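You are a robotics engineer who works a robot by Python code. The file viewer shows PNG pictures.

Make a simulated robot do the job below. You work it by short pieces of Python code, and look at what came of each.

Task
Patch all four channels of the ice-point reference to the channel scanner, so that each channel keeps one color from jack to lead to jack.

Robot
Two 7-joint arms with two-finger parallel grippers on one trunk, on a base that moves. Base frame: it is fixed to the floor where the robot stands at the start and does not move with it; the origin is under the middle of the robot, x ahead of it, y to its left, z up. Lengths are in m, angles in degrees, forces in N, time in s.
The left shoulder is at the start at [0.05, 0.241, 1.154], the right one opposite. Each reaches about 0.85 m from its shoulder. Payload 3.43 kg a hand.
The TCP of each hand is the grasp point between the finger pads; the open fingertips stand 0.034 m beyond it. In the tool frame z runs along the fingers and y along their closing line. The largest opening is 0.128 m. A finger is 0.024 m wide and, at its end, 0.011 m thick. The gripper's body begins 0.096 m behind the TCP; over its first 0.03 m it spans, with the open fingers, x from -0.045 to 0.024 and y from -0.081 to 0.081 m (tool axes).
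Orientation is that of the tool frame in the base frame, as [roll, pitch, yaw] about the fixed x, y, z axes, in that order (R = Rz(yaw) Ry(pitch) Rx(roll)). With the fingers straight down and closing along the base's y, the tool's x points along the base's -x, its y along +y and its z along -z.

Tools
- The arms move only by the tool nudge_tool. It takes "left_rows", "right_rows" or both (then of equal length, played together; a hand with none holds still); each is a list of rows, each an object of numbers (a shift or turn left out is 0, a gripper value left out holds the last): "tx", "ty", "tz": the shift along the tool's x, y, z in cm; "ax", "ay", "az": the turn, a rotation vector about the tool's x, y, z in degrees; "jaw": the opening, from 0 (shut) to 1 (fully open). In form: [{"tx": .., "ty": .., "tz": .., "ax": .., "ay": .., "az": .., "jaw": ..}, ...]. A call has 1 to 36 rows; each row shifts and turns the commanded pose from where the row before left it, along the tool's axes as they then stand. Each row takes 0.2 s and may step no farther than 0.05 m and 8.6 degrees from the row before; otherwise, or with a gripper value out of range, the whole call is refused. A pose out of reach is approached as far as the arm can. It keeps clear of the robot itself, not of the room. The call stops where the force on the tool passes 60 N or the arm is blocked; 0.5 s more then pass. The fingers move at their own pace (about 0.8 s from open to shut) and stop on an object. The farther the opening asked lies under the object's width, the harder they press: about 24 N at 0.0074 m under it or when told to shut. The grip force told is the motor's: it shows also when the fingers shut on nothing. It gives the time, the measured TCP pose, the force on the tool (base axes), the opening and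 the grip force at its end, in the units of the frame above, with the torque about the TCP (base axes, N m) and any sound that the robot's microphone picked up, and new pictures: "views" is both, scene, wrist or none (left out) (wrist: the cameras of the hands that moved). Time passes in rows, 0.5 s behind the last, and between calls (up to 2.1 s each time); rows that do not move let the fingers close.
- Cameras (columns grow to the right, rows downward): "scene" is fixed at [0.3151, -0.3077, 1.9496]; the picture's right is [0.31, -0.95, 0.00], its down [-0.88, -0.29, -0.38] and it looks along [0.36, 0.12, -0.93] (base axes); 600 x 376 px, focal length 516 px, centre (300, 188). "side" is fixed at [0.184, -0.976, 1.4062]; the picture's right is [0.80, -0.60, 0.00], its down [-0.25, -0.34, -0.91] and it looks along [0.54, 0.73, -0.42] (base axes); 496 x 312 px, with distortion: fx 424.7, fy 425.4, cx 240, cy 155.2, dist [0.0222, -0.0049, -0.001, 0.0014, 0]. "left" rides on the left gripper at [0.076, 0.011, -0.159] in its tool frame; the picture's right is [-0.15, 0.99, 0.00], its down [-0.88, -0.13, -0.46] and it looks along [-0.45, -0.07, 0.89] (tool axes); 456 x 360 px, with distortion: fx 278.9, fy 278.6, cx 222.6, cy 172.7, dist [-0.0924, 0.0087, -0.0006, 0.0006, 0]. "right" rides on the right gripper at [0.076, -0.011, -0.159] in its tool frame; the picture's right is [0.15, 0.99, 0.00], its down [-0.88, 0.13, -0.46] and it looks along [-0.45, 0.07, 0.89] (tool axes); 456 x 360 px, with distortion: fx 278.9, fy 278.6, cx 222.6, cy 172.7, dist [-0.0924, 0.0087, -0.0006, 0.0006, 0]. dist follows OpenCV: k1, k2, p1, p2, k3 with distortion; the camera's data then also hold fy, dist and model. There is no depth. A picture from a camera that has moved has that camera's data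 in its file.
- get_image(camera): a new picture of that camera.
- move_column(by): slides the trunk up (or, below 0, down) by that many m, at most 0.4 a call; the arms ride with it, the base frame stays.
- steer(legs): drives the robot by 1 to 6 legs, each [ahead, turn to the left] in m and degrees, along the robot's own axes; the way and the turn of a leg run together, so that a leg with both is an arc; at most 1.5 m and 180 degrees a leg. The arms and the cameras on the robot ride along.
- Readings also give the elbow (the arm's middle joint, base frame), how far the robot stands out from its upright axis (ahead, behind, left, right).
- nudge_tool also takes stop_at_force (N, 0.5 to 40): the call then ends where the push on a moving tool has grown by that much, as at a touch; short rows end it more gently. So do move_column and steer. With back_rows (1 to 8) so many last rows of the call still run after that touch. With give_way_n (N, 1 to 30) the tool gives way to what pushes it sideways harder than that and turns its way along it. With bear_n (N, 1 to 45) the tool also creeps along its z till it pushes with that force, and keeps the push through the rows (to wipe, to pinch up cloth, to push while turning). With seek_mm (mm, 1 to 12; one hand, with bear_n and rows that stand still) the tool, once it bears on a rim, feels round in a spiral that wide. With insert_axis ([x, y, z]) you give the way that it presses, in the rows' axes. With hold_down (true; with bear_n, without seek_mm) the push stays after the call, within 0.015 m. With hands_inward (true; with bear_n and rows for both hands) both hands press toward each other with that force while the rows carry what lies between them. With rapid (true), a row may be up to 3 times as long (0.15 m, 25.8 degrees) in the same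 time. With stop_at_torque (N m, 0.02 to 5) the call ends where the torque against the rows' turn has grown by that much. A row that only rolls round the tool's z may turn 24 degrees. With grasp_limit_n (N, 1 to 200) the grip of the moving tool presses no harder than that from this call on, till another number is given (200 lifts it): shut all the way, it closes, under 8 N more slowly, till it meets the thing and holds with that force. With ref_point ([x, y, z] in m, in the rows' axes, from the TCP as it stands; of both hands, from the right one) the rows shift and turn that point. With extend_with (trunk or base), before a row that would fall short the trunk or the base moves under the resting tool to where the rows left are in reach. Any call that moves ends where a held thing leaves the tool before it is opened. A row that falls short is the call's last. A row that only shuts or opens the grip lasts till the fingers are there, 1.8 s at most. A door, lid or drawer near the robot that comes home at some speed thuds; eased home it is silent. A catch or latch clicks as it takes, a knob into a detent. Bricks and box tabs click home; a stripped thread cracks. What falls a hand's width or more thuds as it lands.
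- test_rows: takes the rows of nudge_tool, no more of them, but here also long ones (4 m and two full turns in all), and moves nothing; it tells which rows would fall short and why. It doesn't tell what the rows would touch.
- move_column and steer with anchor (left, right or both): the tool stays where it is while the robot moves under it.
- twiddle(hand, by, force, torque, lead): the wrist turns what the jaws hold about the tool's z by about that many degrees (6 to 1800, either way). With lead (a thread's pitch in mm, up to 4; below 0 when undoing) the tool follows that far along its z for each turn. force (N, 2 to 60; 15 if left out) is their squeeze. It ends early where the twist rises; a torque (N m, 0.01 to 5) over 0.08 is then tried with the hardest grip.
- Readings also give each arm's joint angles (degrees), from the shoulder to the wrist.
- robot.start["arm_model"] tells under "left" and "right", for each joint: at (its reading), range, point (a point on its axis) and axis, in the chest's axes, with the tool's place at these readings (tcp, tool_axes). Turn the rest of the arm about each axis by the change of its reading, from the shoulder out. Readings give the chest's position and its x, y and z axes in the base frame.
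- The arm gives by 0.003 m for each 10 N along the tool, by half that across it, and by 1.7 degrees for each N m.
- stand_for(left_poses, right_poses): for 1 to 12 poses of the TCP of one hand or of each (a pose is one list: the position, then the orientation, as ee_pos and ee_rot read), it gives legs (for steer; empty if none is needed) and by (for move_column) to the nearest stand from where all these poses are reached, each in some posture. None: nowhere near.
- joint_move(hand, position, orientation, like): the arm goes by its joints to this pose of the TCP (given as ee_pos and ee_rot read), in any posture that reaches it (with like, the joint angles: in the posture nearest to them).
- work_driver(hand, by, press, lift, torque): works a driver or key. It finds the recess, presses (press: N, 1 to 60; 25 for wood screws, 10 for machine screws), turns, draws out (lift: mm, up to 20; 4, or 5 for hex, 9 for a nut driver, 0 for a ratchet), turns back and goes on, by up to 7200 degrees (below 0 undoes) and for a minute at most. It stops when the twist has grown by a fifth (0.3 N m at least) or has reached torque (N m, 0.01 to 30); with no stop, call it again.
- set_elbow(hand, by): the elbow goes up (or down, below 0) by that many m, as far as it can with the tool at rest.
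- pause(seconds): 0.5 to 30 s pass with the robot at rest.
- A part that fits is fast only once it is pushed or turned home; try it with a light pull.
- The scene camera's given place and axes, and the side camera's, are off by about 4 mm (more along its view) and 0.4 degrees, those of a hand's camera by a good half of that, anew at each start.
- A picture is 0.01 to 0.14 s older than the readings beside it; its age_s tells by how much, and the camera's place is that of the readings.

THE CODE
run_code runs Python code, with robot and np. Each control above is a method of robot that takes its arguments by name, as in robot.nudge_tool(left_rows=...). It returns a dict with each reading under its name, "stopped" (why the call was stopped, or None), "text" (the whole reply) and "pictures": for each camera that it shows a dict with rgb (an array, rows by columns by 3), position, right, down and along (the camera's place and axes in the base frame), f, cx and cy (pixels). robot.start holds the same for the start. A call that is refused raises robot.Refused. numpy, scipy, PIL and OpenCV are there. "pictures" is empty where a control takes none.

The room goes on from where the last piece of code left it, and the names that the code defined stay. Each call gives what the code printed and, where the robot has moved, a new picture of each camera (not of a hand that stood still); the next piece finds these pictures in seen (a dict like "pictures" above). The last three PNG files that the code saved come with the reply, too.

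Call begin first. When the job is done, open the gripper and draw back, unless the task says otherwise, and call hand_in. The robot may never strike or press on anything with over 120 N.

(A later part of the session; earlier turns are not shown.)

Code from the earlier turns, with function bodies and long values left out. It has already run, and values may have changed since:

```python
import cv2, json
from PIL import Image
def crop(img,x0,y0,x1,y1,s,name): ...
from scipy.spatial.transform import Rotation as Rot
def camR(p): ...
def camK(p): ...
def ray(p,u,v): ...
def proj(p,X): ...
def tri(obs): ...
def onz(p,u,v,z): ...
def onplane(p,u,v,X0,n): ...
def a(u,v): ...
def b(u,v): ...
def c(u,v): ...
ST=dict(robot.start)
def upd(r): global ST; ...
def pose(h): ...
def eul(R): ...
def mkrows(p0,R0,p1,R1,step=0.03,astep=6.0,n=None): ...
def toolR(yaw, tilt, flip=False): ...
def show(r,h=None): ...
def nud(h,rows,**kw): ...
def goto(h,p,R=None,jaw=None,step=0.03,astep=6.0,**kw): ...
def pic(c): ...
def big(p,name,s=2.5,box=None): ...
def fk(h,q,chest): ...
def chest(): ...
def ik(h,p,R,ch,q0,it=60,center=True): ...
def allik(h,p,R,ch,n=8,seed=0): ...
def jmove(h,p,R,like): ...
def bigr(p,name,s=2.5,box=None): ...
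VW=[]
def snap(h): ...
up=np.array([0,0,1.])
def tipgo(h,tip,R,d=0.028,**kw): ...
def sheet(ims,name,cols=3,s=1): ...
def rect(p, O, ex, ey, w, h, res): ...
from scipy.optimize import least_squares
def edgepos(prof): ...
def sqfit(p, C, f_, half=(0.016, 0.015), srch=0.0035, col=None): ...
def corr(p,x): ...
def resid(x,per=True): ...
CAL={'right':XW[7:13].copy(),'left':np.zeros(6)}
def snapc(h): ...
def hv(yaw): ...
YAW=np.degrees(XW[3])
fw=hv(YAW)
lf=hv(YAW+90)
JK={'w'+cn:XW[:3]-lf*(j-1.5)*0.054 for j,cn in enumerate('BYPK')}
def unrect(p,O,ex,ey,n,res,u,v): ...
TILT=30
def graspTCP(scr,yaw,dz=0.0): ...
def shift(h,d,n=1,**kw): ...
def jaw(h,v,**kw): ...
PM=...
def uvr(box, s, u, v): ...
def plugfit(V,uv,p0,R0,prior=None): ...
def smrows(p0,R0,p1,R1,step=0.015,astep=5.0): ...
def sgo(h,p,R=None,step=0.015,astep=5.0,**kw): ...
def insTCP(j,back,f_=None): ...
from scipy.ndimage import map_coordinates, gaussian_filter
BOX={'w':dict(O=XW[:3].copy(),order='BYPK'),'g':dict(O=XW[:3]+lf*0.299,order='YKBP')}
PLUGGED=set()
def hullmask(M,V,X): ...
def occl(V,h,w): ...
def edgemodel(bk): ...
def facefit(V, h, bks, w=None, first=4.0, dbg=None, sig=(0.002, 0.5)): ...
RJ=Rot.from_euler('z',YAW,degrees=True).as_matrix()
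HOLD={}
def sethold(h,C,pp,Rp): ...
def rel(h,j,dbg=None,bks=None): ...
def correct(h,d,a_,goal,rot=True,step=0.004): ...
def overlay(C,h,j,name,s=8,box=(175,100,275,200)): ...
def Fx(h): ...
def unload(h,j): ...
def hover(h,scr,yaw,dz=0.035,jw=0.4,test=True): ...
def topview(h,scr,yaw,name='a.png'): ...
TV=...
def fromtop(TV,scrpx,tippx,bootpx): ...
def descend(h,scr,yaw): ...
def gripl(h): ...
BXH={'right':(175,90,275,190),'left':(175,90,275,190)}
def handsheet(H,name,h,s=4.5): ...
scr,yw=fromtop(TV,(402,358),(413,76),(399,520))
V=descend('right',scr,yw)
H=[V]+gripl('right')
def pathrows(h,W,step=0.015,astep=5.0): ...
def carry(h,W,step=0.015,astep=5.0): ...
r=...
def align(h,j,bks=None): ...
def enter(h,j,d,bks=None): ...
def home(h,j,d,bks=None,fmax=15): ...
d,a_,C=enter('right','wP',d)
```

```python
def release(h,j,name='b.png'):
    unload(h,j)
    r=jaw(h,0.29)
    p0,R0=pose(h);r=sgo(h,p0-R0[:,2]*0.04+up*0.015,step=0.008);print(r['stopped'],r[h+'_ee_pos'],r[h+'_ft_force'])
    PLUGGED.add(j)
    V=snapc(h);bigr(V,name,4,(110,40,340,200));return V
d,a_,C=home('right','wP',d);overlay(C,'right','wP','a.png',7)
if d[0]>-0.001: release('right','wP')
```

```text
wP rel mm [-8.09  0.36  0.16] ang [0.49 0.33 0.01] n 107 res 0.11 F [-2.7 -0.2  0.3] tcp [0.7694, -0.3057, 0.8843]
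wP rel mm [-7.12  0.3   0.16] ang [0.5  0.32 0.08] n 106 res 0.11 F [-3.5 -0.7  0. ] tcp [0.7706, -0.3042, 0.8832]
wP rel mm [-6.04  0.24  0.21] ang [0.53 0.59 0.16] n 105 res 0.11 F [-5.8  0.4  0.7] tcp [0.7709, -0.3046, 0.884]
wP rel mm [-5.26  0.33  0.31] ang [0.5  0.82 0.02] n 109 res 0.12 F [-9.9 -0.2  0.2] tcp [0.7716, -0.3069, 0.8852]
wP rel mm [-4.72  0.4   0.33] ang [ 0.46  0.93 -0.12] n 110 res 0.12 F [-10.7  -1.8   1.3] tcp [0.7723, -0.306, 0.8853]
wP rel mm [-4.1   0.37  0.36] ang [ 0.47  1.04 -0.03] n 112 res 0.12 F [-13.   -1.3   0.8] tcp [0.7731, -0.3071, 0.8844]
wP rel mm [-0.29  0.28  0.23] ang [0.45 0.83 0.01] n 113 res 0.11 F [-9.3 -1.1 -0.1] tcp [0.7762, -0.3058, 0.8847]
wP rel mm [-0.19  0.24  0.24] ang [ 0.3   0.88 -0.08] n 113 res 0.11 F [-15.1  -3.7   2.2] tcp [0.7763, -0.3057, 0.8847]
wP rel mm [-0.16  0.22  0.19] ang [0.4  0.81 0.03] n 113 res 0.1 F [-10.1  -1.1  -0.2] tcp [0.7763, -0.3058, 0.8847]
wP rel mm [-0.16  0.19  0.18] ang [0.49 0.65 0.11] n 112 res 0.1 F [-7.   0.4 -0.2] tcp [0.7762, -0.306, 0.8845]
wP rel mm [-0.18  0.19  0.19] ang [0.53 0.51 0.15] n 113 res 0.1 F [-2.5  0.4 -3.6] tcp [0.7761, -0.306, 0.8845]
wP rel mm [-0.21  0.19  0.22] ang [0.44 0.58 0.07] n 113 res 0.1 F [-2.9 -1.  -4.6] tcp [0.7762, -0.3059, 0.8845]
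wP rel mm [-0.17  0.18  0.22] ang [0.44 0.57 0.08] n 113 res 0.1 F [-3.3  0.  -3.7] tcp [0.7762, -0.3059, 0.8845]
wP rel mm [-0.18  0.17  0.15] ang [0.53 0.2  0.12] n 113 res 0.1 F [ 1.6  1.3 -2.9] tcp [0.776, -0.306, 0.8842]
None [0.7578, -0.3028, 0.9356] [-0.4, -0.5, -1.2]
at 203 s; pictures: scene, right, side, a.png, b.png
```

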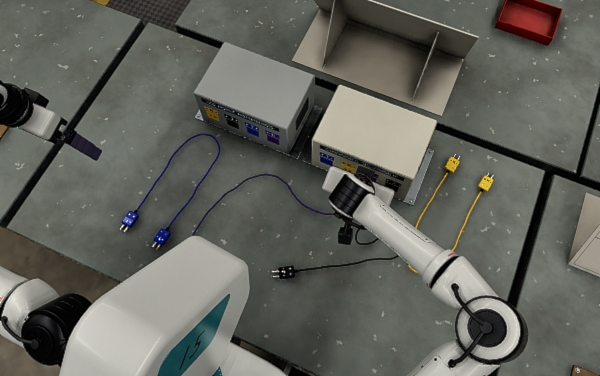

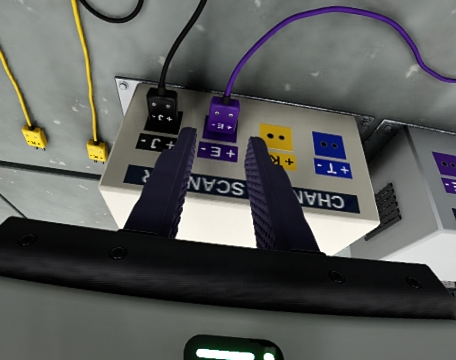

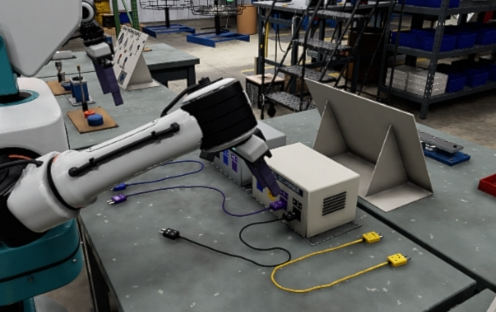

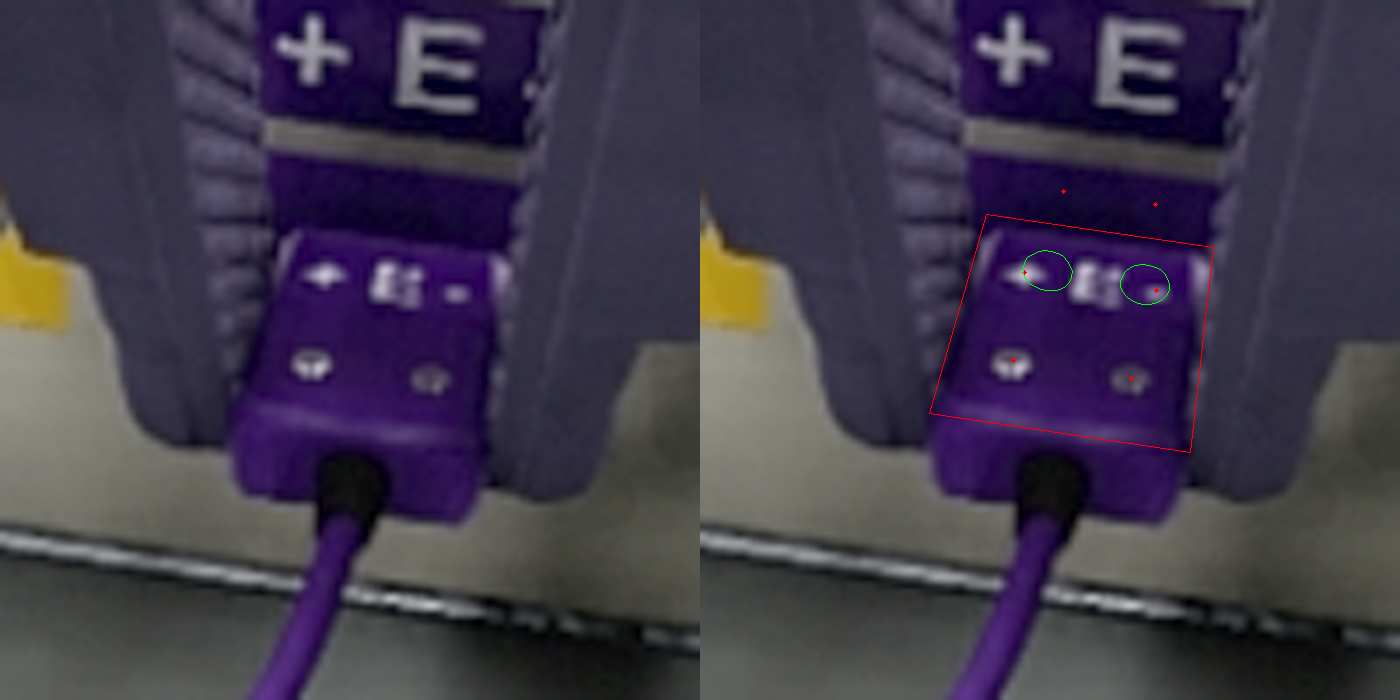

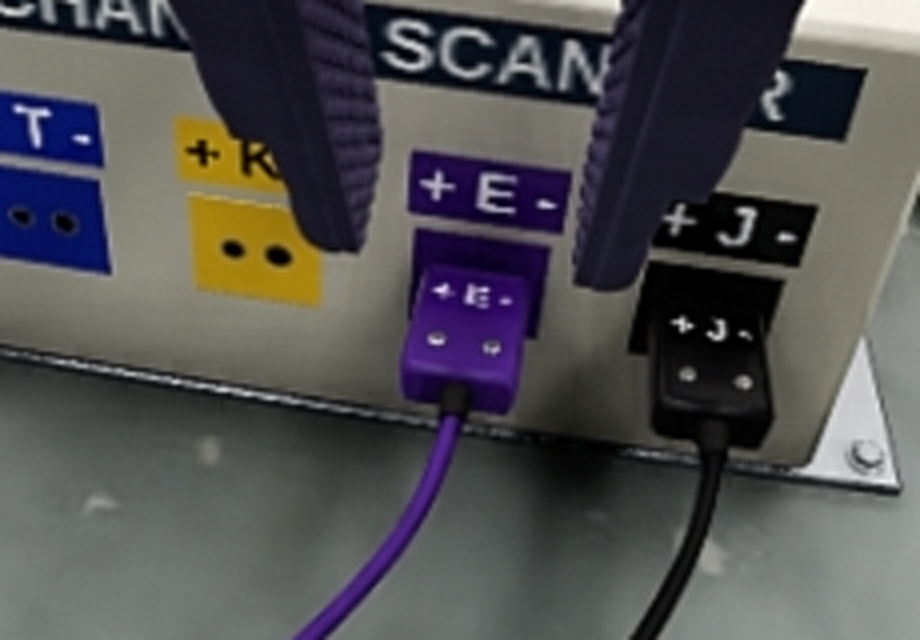

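```python
v=H[1];pp=v['position']+camR(v)@HOLD['right'][0];print('plug at grasp',pp,'rel tcp (tool)',v['tool'][1].T@(pp-v['tool'][0]))
HT_R=(v['tool'][1].T@(pp-v['tool'][0]),v['tool'][1].T@camR(v)@HOLD['right'][1]);print(Rot.from_matrix(HT_R[1]).as_euler('xyz',degrees=True))
r=goto('right',[0.70,-0.32,1.0]);r=goto('right',[0.62,-0.50,1.03],toolR(YAW,20));show(r,'right')
r=goto('left',[0.62,0.20,1.08],toolR(YAW,20));show(r,'left')
R=toolR(YAW,25);p=np.array([0.66,0.12,1.05])
q,e,m,el=ik('left',p,R,chest(),[84,56,-95,100,-119,60,-127]);print(q,e,m,el)
q0=np.array(ST['left_joint angles'])
for t in np.linspace(0,1,7): print(fk('left',q0+(q-q0)*t,chest())[0])
```

```text
plug at grasp [ 0.5048 -0.0505  0.8051] rel tcp (tool) [-0.015   0.0002  0.0437]
[-179.0247  -29.5724  179.7975]
time 206.0; stopped None; 
right pos [0.6243, -0.5035, 1.031] rot [179.7, 20.1, 174.0] F [0.5, -1.1, -0.4] M [0.0, 0.0, -0.02] w 0.0374 0.1 
   q [136.4, 64.6, -115.3, 113.8, -79.8, 84.0, -135.1] elb [0.3025, -0.671, 1.2012]
   EXTRA: ["right joints allow a turn about the tool's z of: [310.0, -30.0]"]
time 207.2; stopped None; 
left pos [0.6165, 0.2021, 1.0791] rot [180.0, 19.9, 174.0] F [0.0, 0.8, -0.1] M [-0.01, 0.02, 0.0] w 0.1279 0.2 
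   q [125.5, 84.5, -83.3, 120.3, 102.6, -108.6, 39.2] elb [0.3696, 0.3932, 1.1286]
   EXTRA: ["left joints allow a turn about the tool's z of: [210.0, -130.0]"]
[ 117.321    73.9146  -84.0383  125.0657  -85.078    96.7651 -127.3929] 4.499233040453182e-16 18.234915575908715 [0.4233 0.3715 1.1472]
[0.6176 0.2018 1.0785]
[0.7557 0.1834 1.194 ]
[0.7681 0.1222 1.3488]
[0.6805 0.0077 1.3976]
[ 0.6048 -0.074   1.2885]
[ 0.6126 -0.0328  1.1238]
[0.66 0.12 1.05]
at 207 s; pictures: scene, right, left, side
```

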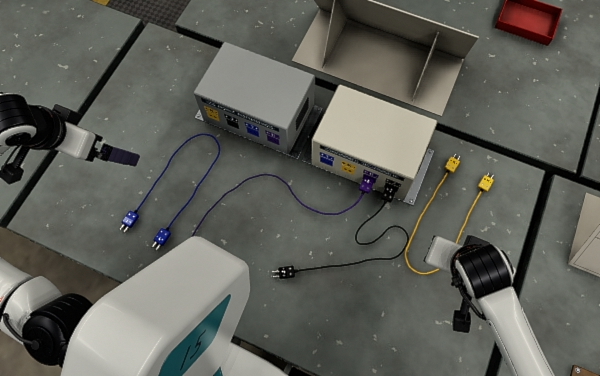

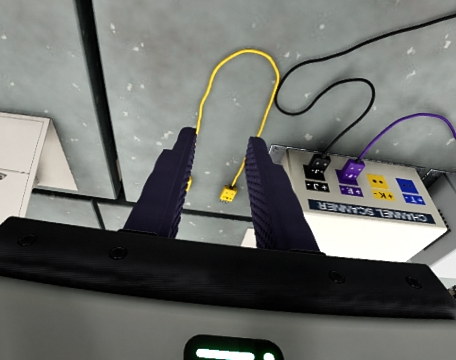

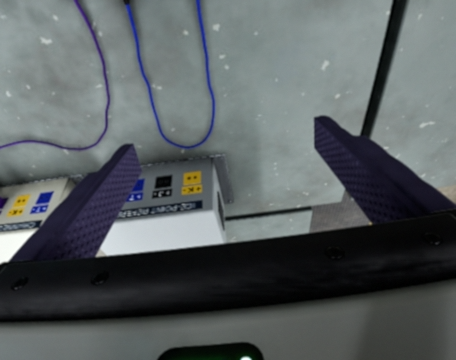

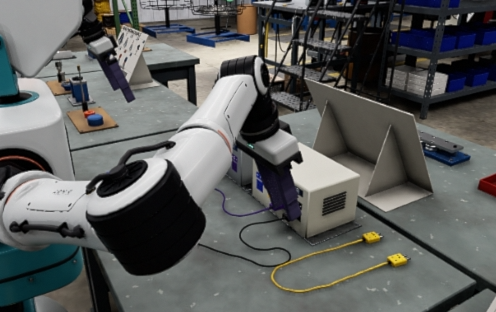

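```python
try:
    r=jmove('left',p,R,q);show(r,'left')
except robot.Refused as ex: print('REF',ex)
if ST['left_joint angles'][5]>0:
    VL=[]
    for nm,back,dz,yaw,tilt in [('gY',0.08,0.05,0,30),('gY',0.045,0.0,0,30),('gK',0.045,0.0,0,30),('gB',0.045,0.0,0,30),('gP',0.045,0.0,0,30),('gB',0.055,0.005,-25,35),('gK',0.055,0.005,20,35),('gB',0.055,0.01,0,45)]:
        r=tipgo('left',JK[nm]-fw*back+up*dz,toolR(YAW+yaw,tilt))
        VL.append(snap('left'));print(nm,r['stopped'],r['left_ee_pos'],r['left_joint angles'],r['left_ft_force'])
    sheet([rect(v,BOX['g']['O']+up*0.015,-lf,up,0.22,0.08,0.0003) for v in VL],'b.png',2)
```

```text
time 213.1; stopped None; 
left pos [0.66, 0.1197, 1.05] rot [-179.8, 24.9, 173.7] F [0.6, -0.2, -0.5] M [0.05, -0.01, -0.02] w 0.1279 0.0 
   q [113.3, 73.9, -79.9, 125.1, -85.7, 97.5, -127.5] elb [0.4239, 0.375, 1.1466]
gY None [0.7615, 0.1103, 0.9263] [94.7, 69.3, -89.4, 116.9, -109.3, 74.4, -128.7] [-0.2, -0.5, 0.0]
gY None [0.797, 0.1022, 0.8792] [92.9, 63.9, -95.6, 109.3, -113.3, 67.1, -127.4] [-0.4, -0.5, -0.2]
gK None [0.786, 0.0445, 0.877] [92.1, 56.3, -95.0, 111.4, -116.4, 70.9, -118.4] [-1.2, -0.5, -0.2]
gB None [0.7822, -0.0028, 0.8759] [91.6, 48.6, -94.5, 110.7, -118.0, 74.1, -111.9] [-0.2, 0.0, 0.5]
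gP None [0.7744, -0.0595, 0.8769] [91.4, 39.0, -94.8, 107.9, -119.2, 76.8, -105.3] [-0.5, 1.1, -0.5]
gB None [0.7763, 0.0017, 0.8863] [90.5, 59.3, -94.1, 113.0, -110.7, 57.2, -143.6] [0.7, -0.7, 1.0]
gK None [0.7767, 0.0422, 0.8803] [89.2, 50.2, -94.1, 114.9, -127.7, 84.3, -91.0] [1.0, -0.4, 0.8]
gB None [0.7671, -0.0054, 0.8835] [86.9, 52.9, -96.9, 123.8, -141.7, 73.2, -97.5] [0.3, -0.1, -0.2]
at 227 s; pictures: scene, left, side, b.png
```

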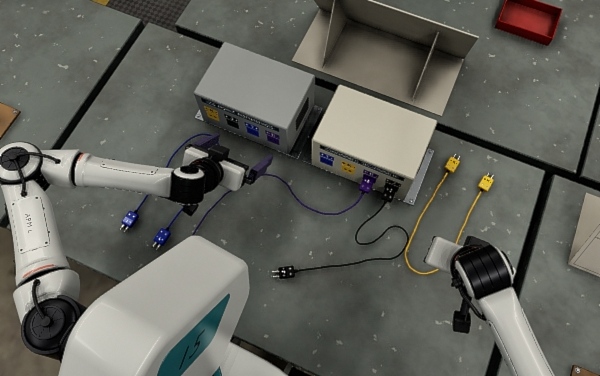

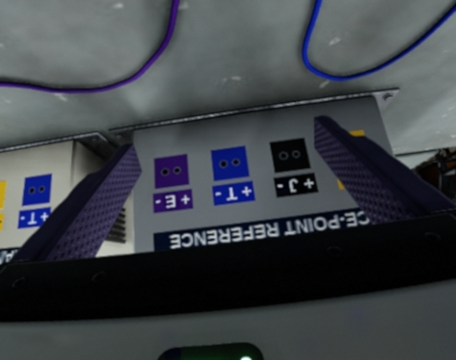

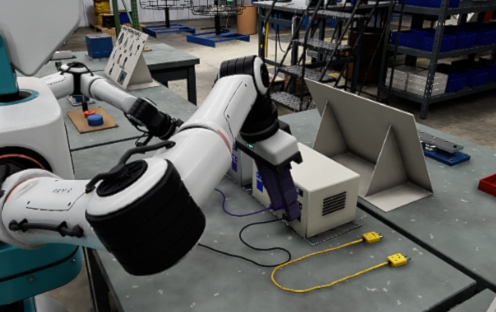

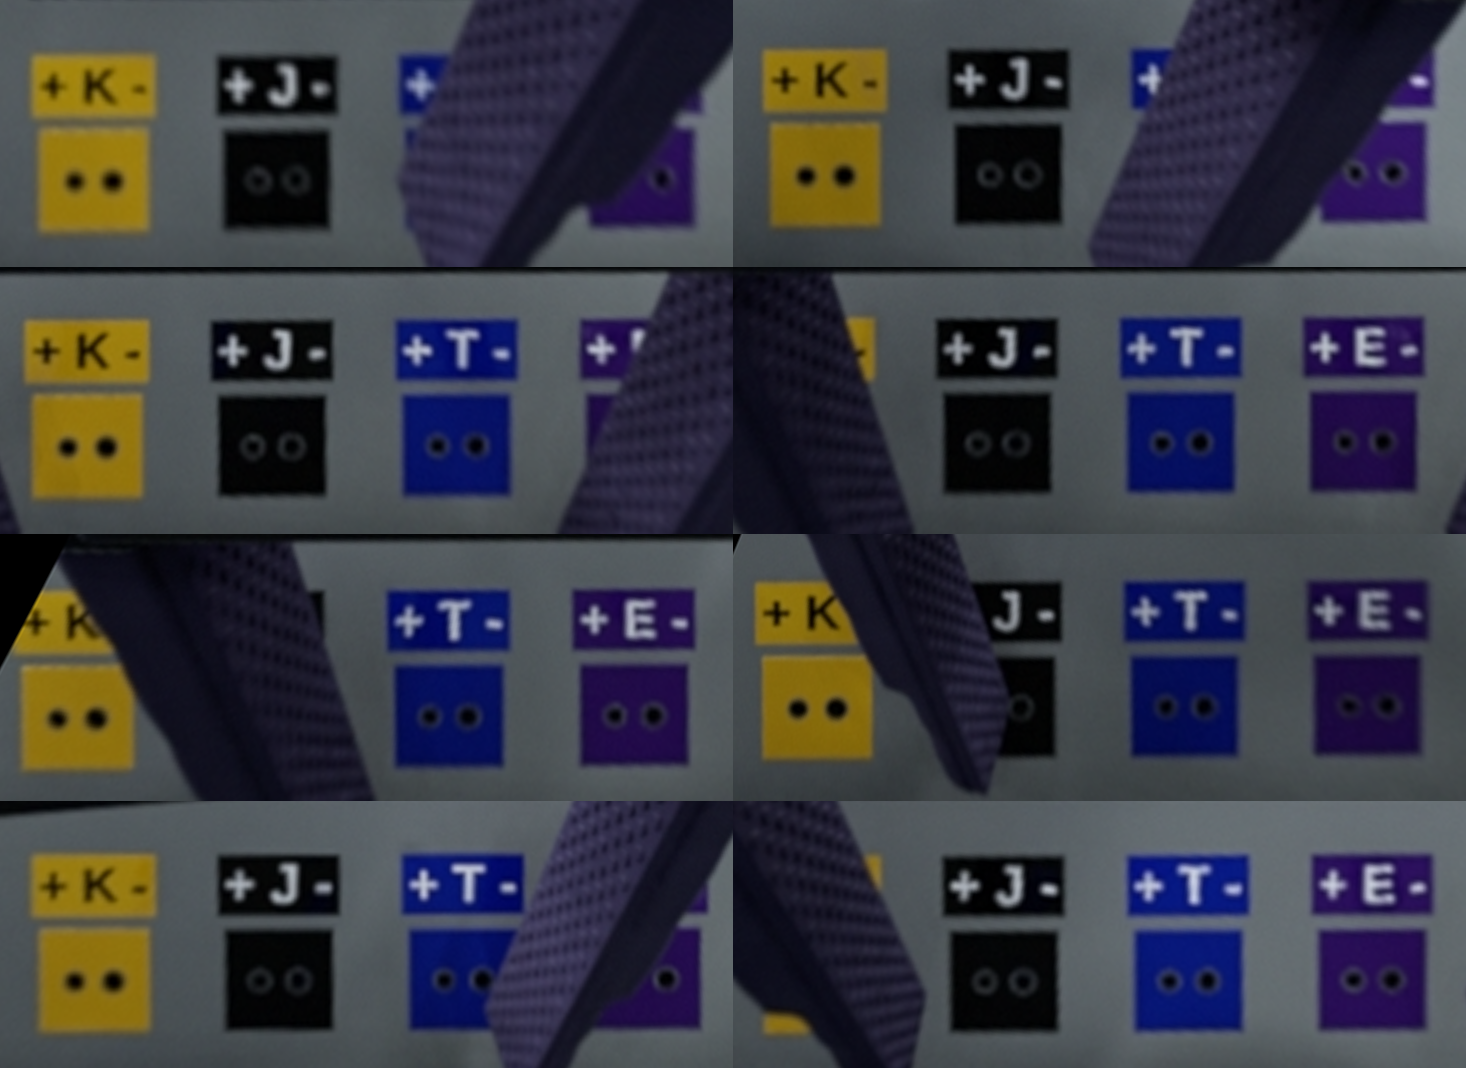

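```python
xs=[]
for v in VL:
    C=facefit(v,'left','g',w=0.128,first=6.0,sig=(0.004,0.6));C2=facefit(C,'left','g',w=0.128,first=2.5,sig=(0.004,0.6))
    x_=np.r_[camR(v).T@(C2['position']-v['position']),Rot.from_matrix(camR(v).T@camR(C2)).as_rotvec()]
    xs.append(x_);print(C2['fit'][:2],(x_[:3]*1000).round(2),np.degrees(x_[3:]).round(2))
CAL['left']=np.median(xs,0);print(CAL['left'])
for v in VL:
    v2=corr(v,CAL['left']);C=facefit(v2,'left','g',w=0.128)
    T=camR(v2)@camR(C).T;Og=v2['position']+T@(BOX['g']['O']-C['position'])
    print(C['fit'][:2],(RJ.T@(Og-BOX['g']['O'])*1000).round(2),Rot.from_matrix(T).as_rotvec(degrees=True).round(2))
r=goto('left',[0.70,0.02,0.95],toolR(YAW,25))
r=goto('left',[0.60,0.06,0.95],toolR(90,15));print(r['left_joint angles'])
r=goto('left',[0.56,0.05,0.93],toolR(175,25),jaw=0.4);print(r['left_joint angles'])
r=hover('left',[0.527,0.040],183)
if r: show(r,'left');TV=topview('left',[0.527,0.040],183)
```

```text
(148, 0.1936769875269221) [3.15 5.81 6.4 ] [ 1.34 -0.8   0.08]
(152, 0.17611966619479644) [0.86 3.08 5.99] [ 1.2  -0.54  0.22]
(220, 0.16617945128093303) [1.98 4.77 6.37] [ 1.36 -0.74  0.14]
(210, 0.14770917409167522) [-1.24  3.39  4.48] [ 1.22 -0.34  0.18]
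(158, 0.11383028872272898) [2.24 3.72 4.99] [ 1.02 -0.71  0.3 ]
(214, 0.14768115575921967) [1.65 2.43 6.57] [ 1.17 -0.65 -0.31]
(191, 0.14188665401880018) [2.49 5.45 6.21] [ 1.49 -0.43  0.55]
(207, 0.14422193568411823) [0.65 7.5  5.35] [ 1.99 -0.23  0.14]
[ 0.0018  0.0042  0.0061  0.0224 -0.0103  0.0028]
(147, 0.18772393445049815) [-0.69 -0.08 -1.24] [ 0.16 -0.04  0.1 ]
(150, 0.18110700919207876) [0.65 0.63 0.76] [ 0.01 -0.01  0.1 ]
(221, 0.16852936557775255) [-0.26  0.5  -0.01] [ 0.06 -0.1   0.08]
(210, 0.15346146700710975) [ 2.01  1.83 -0.27] [-0.11  0.08 -0.15]
(157, 0.12247781009304187) [ 0.34  0.1  -1.1 ] [-0.    0.21  0.18]
(209, 0.14183638978342758) [0.53 0.13 1.83] [ 0.38 -0.23 -0.2 ]
(193, 0.1377782491366302) [ 0.08 -1.32 -0.11] [-0.38 -0.21  0.03]
(209, 0.14680186063966028) [ 1.   -0.49 -0.55] [-0.2  -0.53 -0.33]
[112.3, 49.2, -100.0, 121.6, -77.0, 103.5, -11.8]
[112.1, 53.0, -108.5, 112.7, -56.3, 96.9, 59.8]
time 236.7; stopped None; 
left pos [0.534, 0.0401, 0.8702] rot [-179.5, 30.1, 3.0] F [-0.4, -1.0, -0.1] M [0.02, 0.01, 0.02] w 0.0511 0.0 
   q [105.7, 53.4, -113.9, 114.6, -58.2, 88.4, 65.2] elb [0.517, 0.3036, 1.1421]
   EXTRA: ["left joints allow a turn about the tool's z of: [240.0, -120.0]"]
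at 237 s; pictures: scene, left, side, a.png
```

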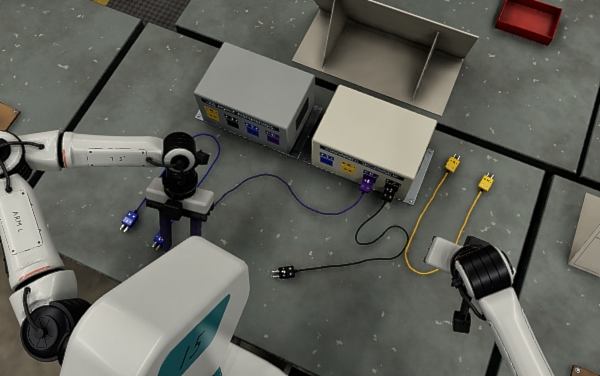

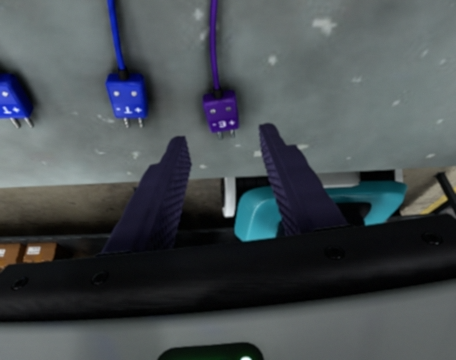

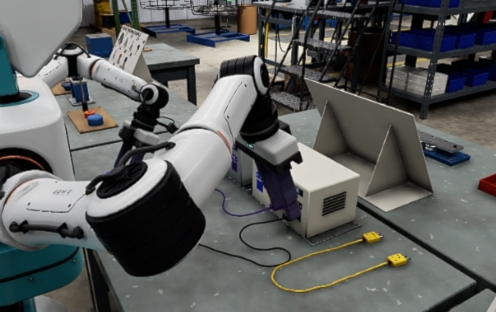

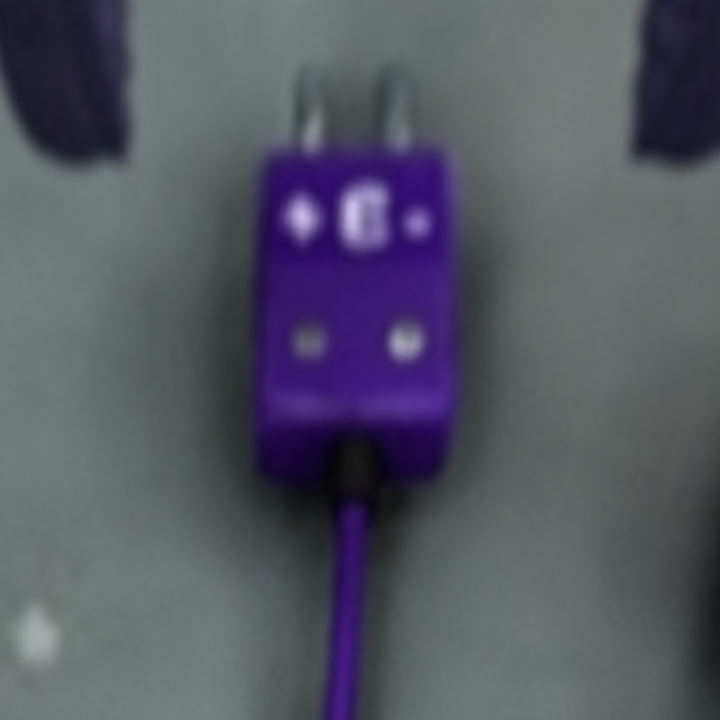

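```python
def facefit2(V,h,bks,w=None,first=4.0,dbg=None,sig=(0.002,0.5),bias=None):
    w=ST[h+'_grip_width'] if w is None else w
    M=occl(V,h,w);E=sum([edgemodel(b_) for b_ in bks],[]);X=np.array([e[0] for e in E]);N=np.array([e[1] for e in E])
    ci=np.array(sum([[('YKBP'.index(e[2]))+(4 if b_=='w' else 0) for e in edgemodel(b_)] for b_ in bks],[]))
    im=(V['rgb'].astype(float)/255);im=gaussian_filter(im,(0.4,0.4,0))*255;x=np.zeros(14)
    b0=np.zeros(8) if bias is None else bias;bs=0.6 if bias is None else 0.06;x[6:]=b0
    for it,srch in enumerate((first,2.5,1.5)):
        C=corr(V,x);Q=proj(C,X);T=np.cross(N,fw);tq=proj(C,X+T*0.001)-Q;n=np.c_[-tq[:,1],tq[:,0]];n/=np.linalg.norm(n,axis=1)[:,None]
        n*=np.sign(((proj(C,X+N*0.001)-Q)*n).sum(1))[:,None]
        ok=(Q[:,0]>8)&(Q[:,0]<448)&(Q[:,1]>8)&(Q[:,1]<352)
        ok[ok]=M[Q[ok,1].round().astype(int),Q[ok,0].round().astype(int)]==0
        ss=np.arange(-srch-2,srch+2.01,0.1);Pn=Q[:,None,:]+ss[None,:,None]*n[:,None,:]
        pr=np.stack([map_coordinates(im[...,k],[Pn[...,1],Pn[...,0]],order=3,mode='nearest') for k in range(3)],-1)
        g=np.linalg.norm(np.gradient(pr,axis=1),axis=2)*10;i=np.argmax(g[:,20:-20],1)+20;gm=g[np.arange(len(g)),i]
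        wt=np.clip(g-0.6*gm[:,None],0,None)*(np.abs(np.arange(len(ss))[None]-i[:,None])<=18);d=(wt*ss).sum(1)/np.maximum(wt.sum(1),1e-9)
        ok&=(gm>8);Y=Q+d[:,None]*n
        def f(x): return np.r_[(((proj(corr(V,x),X[ok])-Y[ok])*n[ok]).sum(1)+x[6:][ci[ok]])/0.3,x[:3]/sig[0],x[3:6]/np.radians(sig[1]),(x[6:]-b0)/bs]
        s=least_squares(f,x,x_scale=np.r_[[0.001]*6,[0.3]*8],loss='soft_l1');x=s.x
    C=corr(V,x);C['fit']=(int(ok.sum()),float(np.median(np.abs(s.fun[:-14]))*0.3),x,np.bincount(ci[ok],minlength=8))
    if dbg:
        o=np.ascontiguousarray(cv2.resize(V['rgb'],None,fx=3,fy=3,interpolation=cv2.INTER_CUBIC))
        for q_,k in zip(proj(C,X),ok):
            if k: cv2.circle(o,tuple(np.round((q_+.5)*3-.5).astype(int)),1,(255,0,0),-1)
        Image.fromarray(o[::-1,::-1]).save(dbg)
    return C
xs=[];bb=[]
for v in VL:
    C=facefit2(v,'left','g',w=0.128,first=5.0,sig=(0.004,0.6))
    x_=C['fit'][2];xs.append(x_[:6]);bb.append(np.where(C['fit'][3]>25,x_[6:],np.nan));print(C['fit'][:2],(x_[:3]*1000).round(2),np.degrees(x_[3:6]).round(2),x_[6:10].round(2))
print(np.median(xs,0),np.nanmedian(bb,0))
for v in VW[:5]:
    C=facefit2(corr(v,CAL['right']),'right','w',w=0.128,sig=(0.004,0.6))
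    x_=C['fit'][2];print('R',C['fit'][:2],(x_[:3]*1000).round(2),np.degrees(x_[3:6]).round(2),x_[10:].round(2))
```

```text
(148, 0.053345229137279904) [0.04 2.34 6.21] [ 0.64 -0.18  0.08] [ 0.03 -0.47 -0.17 -0.49]
(155, 0.06230912385670201) [-0.14  1.05  5.94] [ 0.7  -0.29  0.19] [ 0.08 -0.39  0.   -0.31]
(209, 0.07371109904115782) [-0.41  1.02  6.87] [ 0.42 -0.17  0.16] [ 0.   -0.5  -0.43 -0.23]
(208, 0.07039452554004964) [-0.68 -0.28  5.49] [ 0.3  -0.47  0.26] [-0.   -0.47 -0.34 -0.28]
(161, 0.07111872500890065) [0.97 0.76 6.63] [ 0.26 -0.35  0.39] [-0.48 -0.   -0.41 -0.34]
(214, 0.07026797026063622) [ 0.33 -0.61  6.96] [ 0.48 -0.3   0.01] [ 0.01 -0.34 -0.4  -0.3 ]
(196, 0.06518735839441069) [1.53 1.72 6.39] [ 0.62 -0.24  0.33] [ 0.02 -0.44 -0.3  -0.24]
(199, 0.057200471403706876) [1.18 0.18 6.21] [ 0.32 -0.33  0.25] [ 0.   -0.52 -0.43 -0.34]
code39:31: RuntimeWarning: All-NaN slice encountered
  print(np.median(xs,0),np.nanmedian(bb,0))
[ 0.0002  0.0009  0.0063  0.0078 -0.0052  0.0039] [ 0.0152 -0.4656 -0.4062 -0.318      nan     nan     nan     nan]
R (99, 0.08407261107057945) [ 0.47  0.23 -1.55] [ 0.22  0.09 -0.09] [-0.    0.01 -0.04 -0.02]
R (124, 0.10224843811716516) [-0.85  0.51 -0.35] [ 0.05 -0.01 -0.11] [-0.17 -0.06  0.   -0.04]
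R (164, 0.08130970771063499) [-0.65  0.05 -1.88] [ 0.12  0.12 -0.06] [-0.06 -0.   -0.02 -0.03]
R (135, 0.0913905931526372) [ 1.58  0.93 -0.26] [ 0.08 -0.1   0.04] [-0.18 -0.05 -0.1   0.  ]
R (171, 0.09395475633017261) [ 0.57 -1.17 -0.7 ] [-0.2  -0.07 -0.14] [-0.12  0.   -0.18  0.01]
at 237 s; pictures: none, as the robot has not moved
```

```python
CAL['left']=np.median(xs,0)
BIASL=np.array([0.015,-0.465,-0.40,-0.32,-0.1,-0.55,-0.5,-0.45])
facefit1=facefit
def facefit(V,h,bks,w=None,first=4.0,dbg=None,sig=(0.002,0.5)):
    if h=='right': return facefit1(V,h,bks,w,first,dbg,sig)
    return facefit2(V,h,bks,w,first,dbg,(0.002,0.3),bias=BIASL)
for v in VL:
    v2=corr(v,CAL['left']);C=facefit(v2,'left','g',w=0.128)
    T=camR(v2)@camR(C).T;Og=v2['position']+T@(BOX['g']['O']-C['position'])
    print(C['fit'][:2],(RJ.T@(Og-BOX['g']['O'])*1000).round(2),Rot.from_matrix(T).as_rotvec(degrees=True).round(2))
TV=topview('left',[0.527,0.040],183)
```

```text
(146, 0.061112496272485946) [-0.46 -0.33 -0.52] [ 0.05 -0.16 -0.1 ]
(153, 0.06595342763605509) [0.63 0.19 0.65] [-0.02 -0.2   0.01]
(216, 0.0744726375272104) [-0.59  0.11  0.09] [-0.01  0.01 -0.11]
(210, 0.06984851545829412) [1.08 1.42 0.18] [0.08 0.1  0.17]
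(161, 0.08265128828360063) [-0.66 -0.43 -0.5 ] [-0.08  0.05 -0.06]
(212, 0.07142620007646364) [ 0.1  -0.34  1.91] [ 0.17 -0.1  -0.07]
(195, 0.0655968709938759) [ 0.09 -1.58 -0.07] [-0.12 -0.12 -0.08]
(210, 0.052946897225566815) [-0.01 -0.87  0.02] [-0.    0.    0.05]
at 238 s; pictures: scene, side, a.png
```

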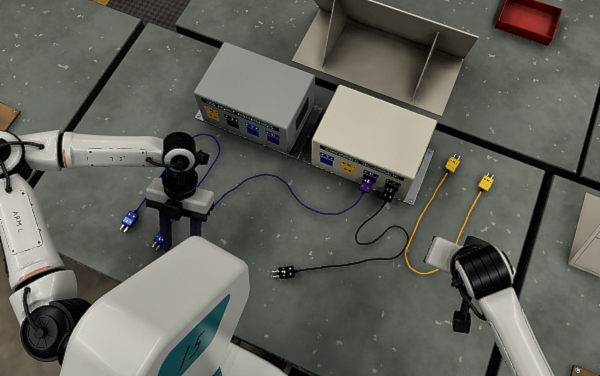

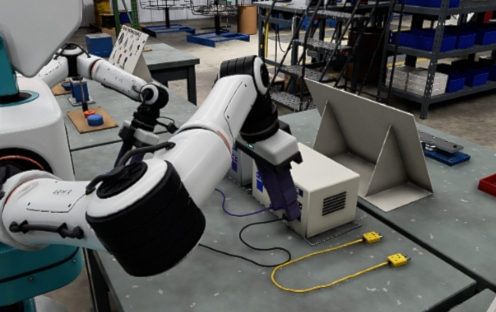

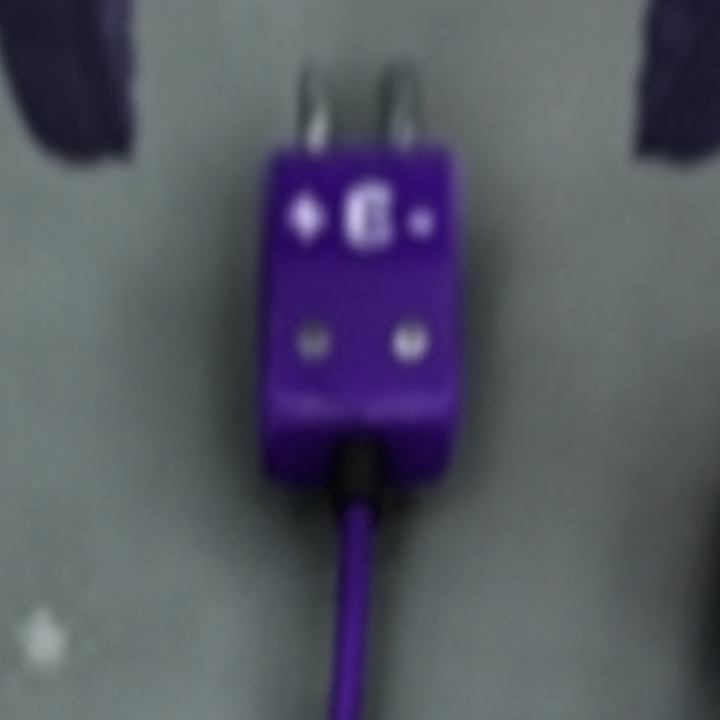

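```python
scr,yw=fromtop(TV,(361,340),(359,58),(358,500));print(scr,yw)
V=descend('left',scr,yw)
H=[V]+gripl('left');handsheet(H,'a.png','left')
bigr(H[2],'b.png',10,BXH['left'])
```

```text
[0.5246 0.0401 0.8105] 182.870371760679
STOPPED stopped in row 7 (left hand): the force on the tool changed by as much as was asked; the commanded pose now lies on the row's line, as far along as the tool got
touch True [0.5354, 0.0431, 0.8352] [179.8, 29.9, 2.6] aim [0.5335 0.0405 0.8361]
w 0.0242 23.8 [0.6, -0.5, 0.4]
w 0.0242 24.0 [-0.2, -0.5, 0.2]
at 248 s; pictures: scene, left, side, a.png, b.png
```

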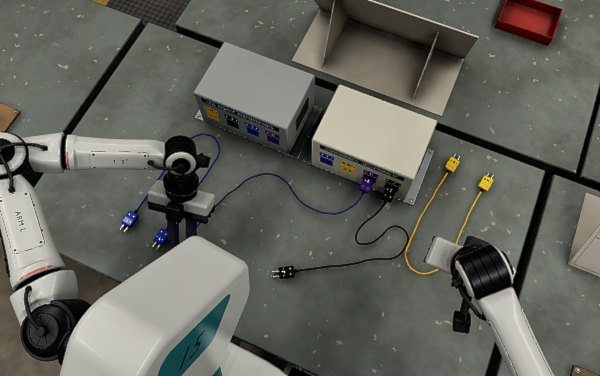

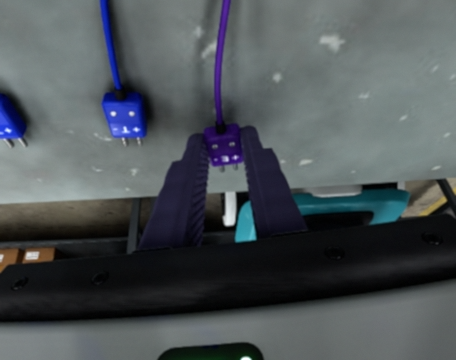

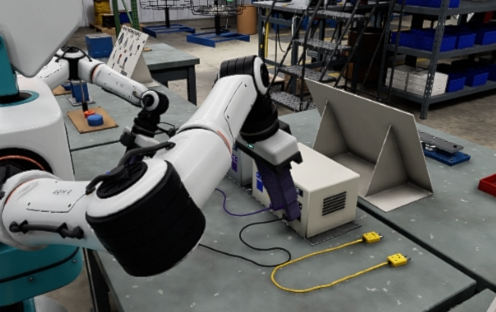

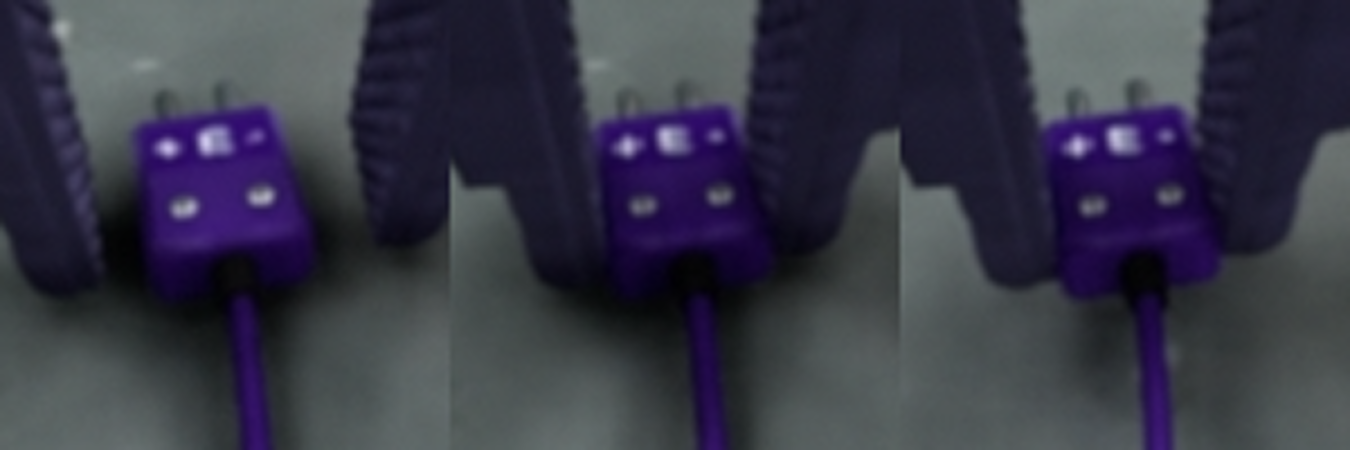

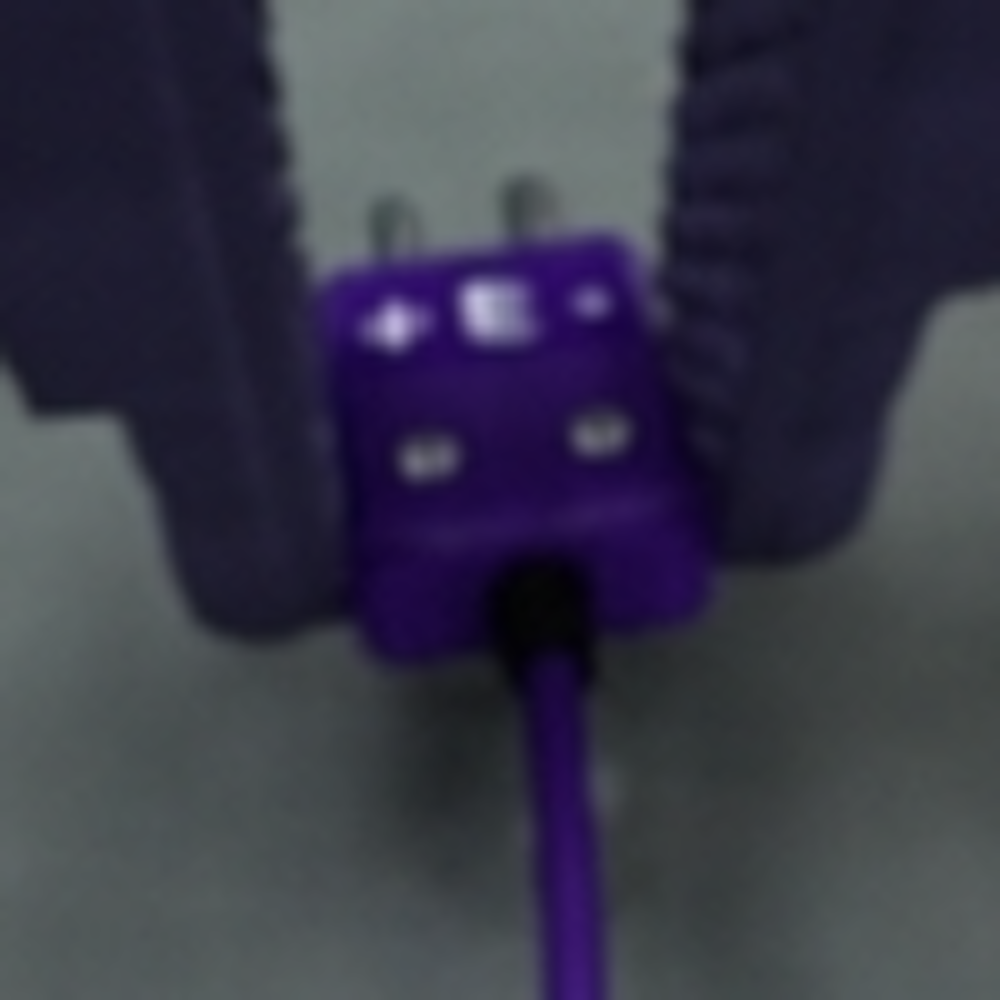

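```python
def holdfit(h,Vg,U,zsig=0.0006):
    # Vg: picture at the grasp (plug still on the table); U raw pixels of its marks
    pt,Rt=Vg['tool'];f_=Rt[:,2].copy();f_[2]=0;yaw=np.degrees(np.arctan2(f_[1],f_[0]))
    R0=Rt@toolR(0,TILT).T;p0=pt+hv(yaw)*0.033-up*0.031;ks=list(U)
    def f(x):
        R=R0@Rot.from_rotvec(x[3:]).as_matrix();X=np.array([PM[k] for k in ks])@R.T+p0+x[:3]
        return np.r_[((proj(Vg,X)-np.array([U[k] for k in ks]))/0.25).ravel(),x[3:]/np.radians(0.6),x[2]/zsig]
    s=least_squares(f,np.zeros(6),x_scale=0.001);x=s.x
    pp=p0+x[:3];Rp=R0@Rot.from_rotvec(x[3:]).as_matrix();sethold(h,Vg,pp,Rp)
    print('hold off mm',(R0.T@x[:3]*1000).round(2),'ang',np.degrees(x[3:]).round(2),'rms',np.sqrt((s.fun[:-4]**2).mean())*0.25,'z',pp[2])
U={k:uvr(BXH['left'],10,*v) for k,v in dict(sl=(428,457),sr=(601,434),plus=(394,326),minus=(591,302),tl=(392,200),tr=(527,180)).items()}
holdfit('left',H[1],U,0.1);holdfit('left',H[1],U)
r=carry('left',[([0.54,0.04,0.90],toolR(180,30)),([0.55,0.05,0.92],toolR(120,30)),([0.64,0.02,0.92],toolR(55,30)),(insTCP('gP',0.03)+up*0.012,toolR(YAW,30))])
if r:
    d,a_,C=rel('left','gP',dbg='b.png');overlay(C,'left','gP','a.png',7)
```

```text
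hold off mm [ 0.18 -0.37  1.07] ang [ 0.18  0.07 -0.51] rms 0.13055166060696757 z 0.8064680727551996
hold off mm [ 1.37 -0.45  0.21] ang [ 0.18 -0.09 -0.5 ] rms 0.14075274691081624 z 0.8056073408416118
[0.5418, 0.0391, 0.8999] [179.9, 30.3, 0.1] [107.2, 52.4, -110.4, 112.8, -55.4, 93.1, 63.8] [-0.5, 0.1, -1.0] 0.0242
[0.5501, 0.0495, 0.9191] [-179.7, 30.2, -59.8] [115.0, 36.7, -113.6, 117.9, -64.5, 102.1, 22.3] [-0.6, -0.1, -0.4] 0.0242
[0.6388, 0.021, 0.9195] [180.0, 30.1, -125.4] [117.5, 32.2, -113.8, 123.0, -90.9, 96.2, -32.7] [-0.2, -0.2, 0.1] 0.0242
[0.759, -0.0578, 0.8959] [180.0, 30.1, 174.0] [112.2, 36.3, -116.3, 111.9, -109.1, 65.2, -97.2] [0.2, 0.2, -0.1] 0.0242
gP rel mm [-43.14   0.21  13.1 ] ang [ 0.33  0.03 -0.16] n 157 res 0.06 F [-0.4  0.6  0.4] tcp [0.7591, -0.0578, 0.896]
at 262 s; pictures: scene, left, side, b.png, a.png
```

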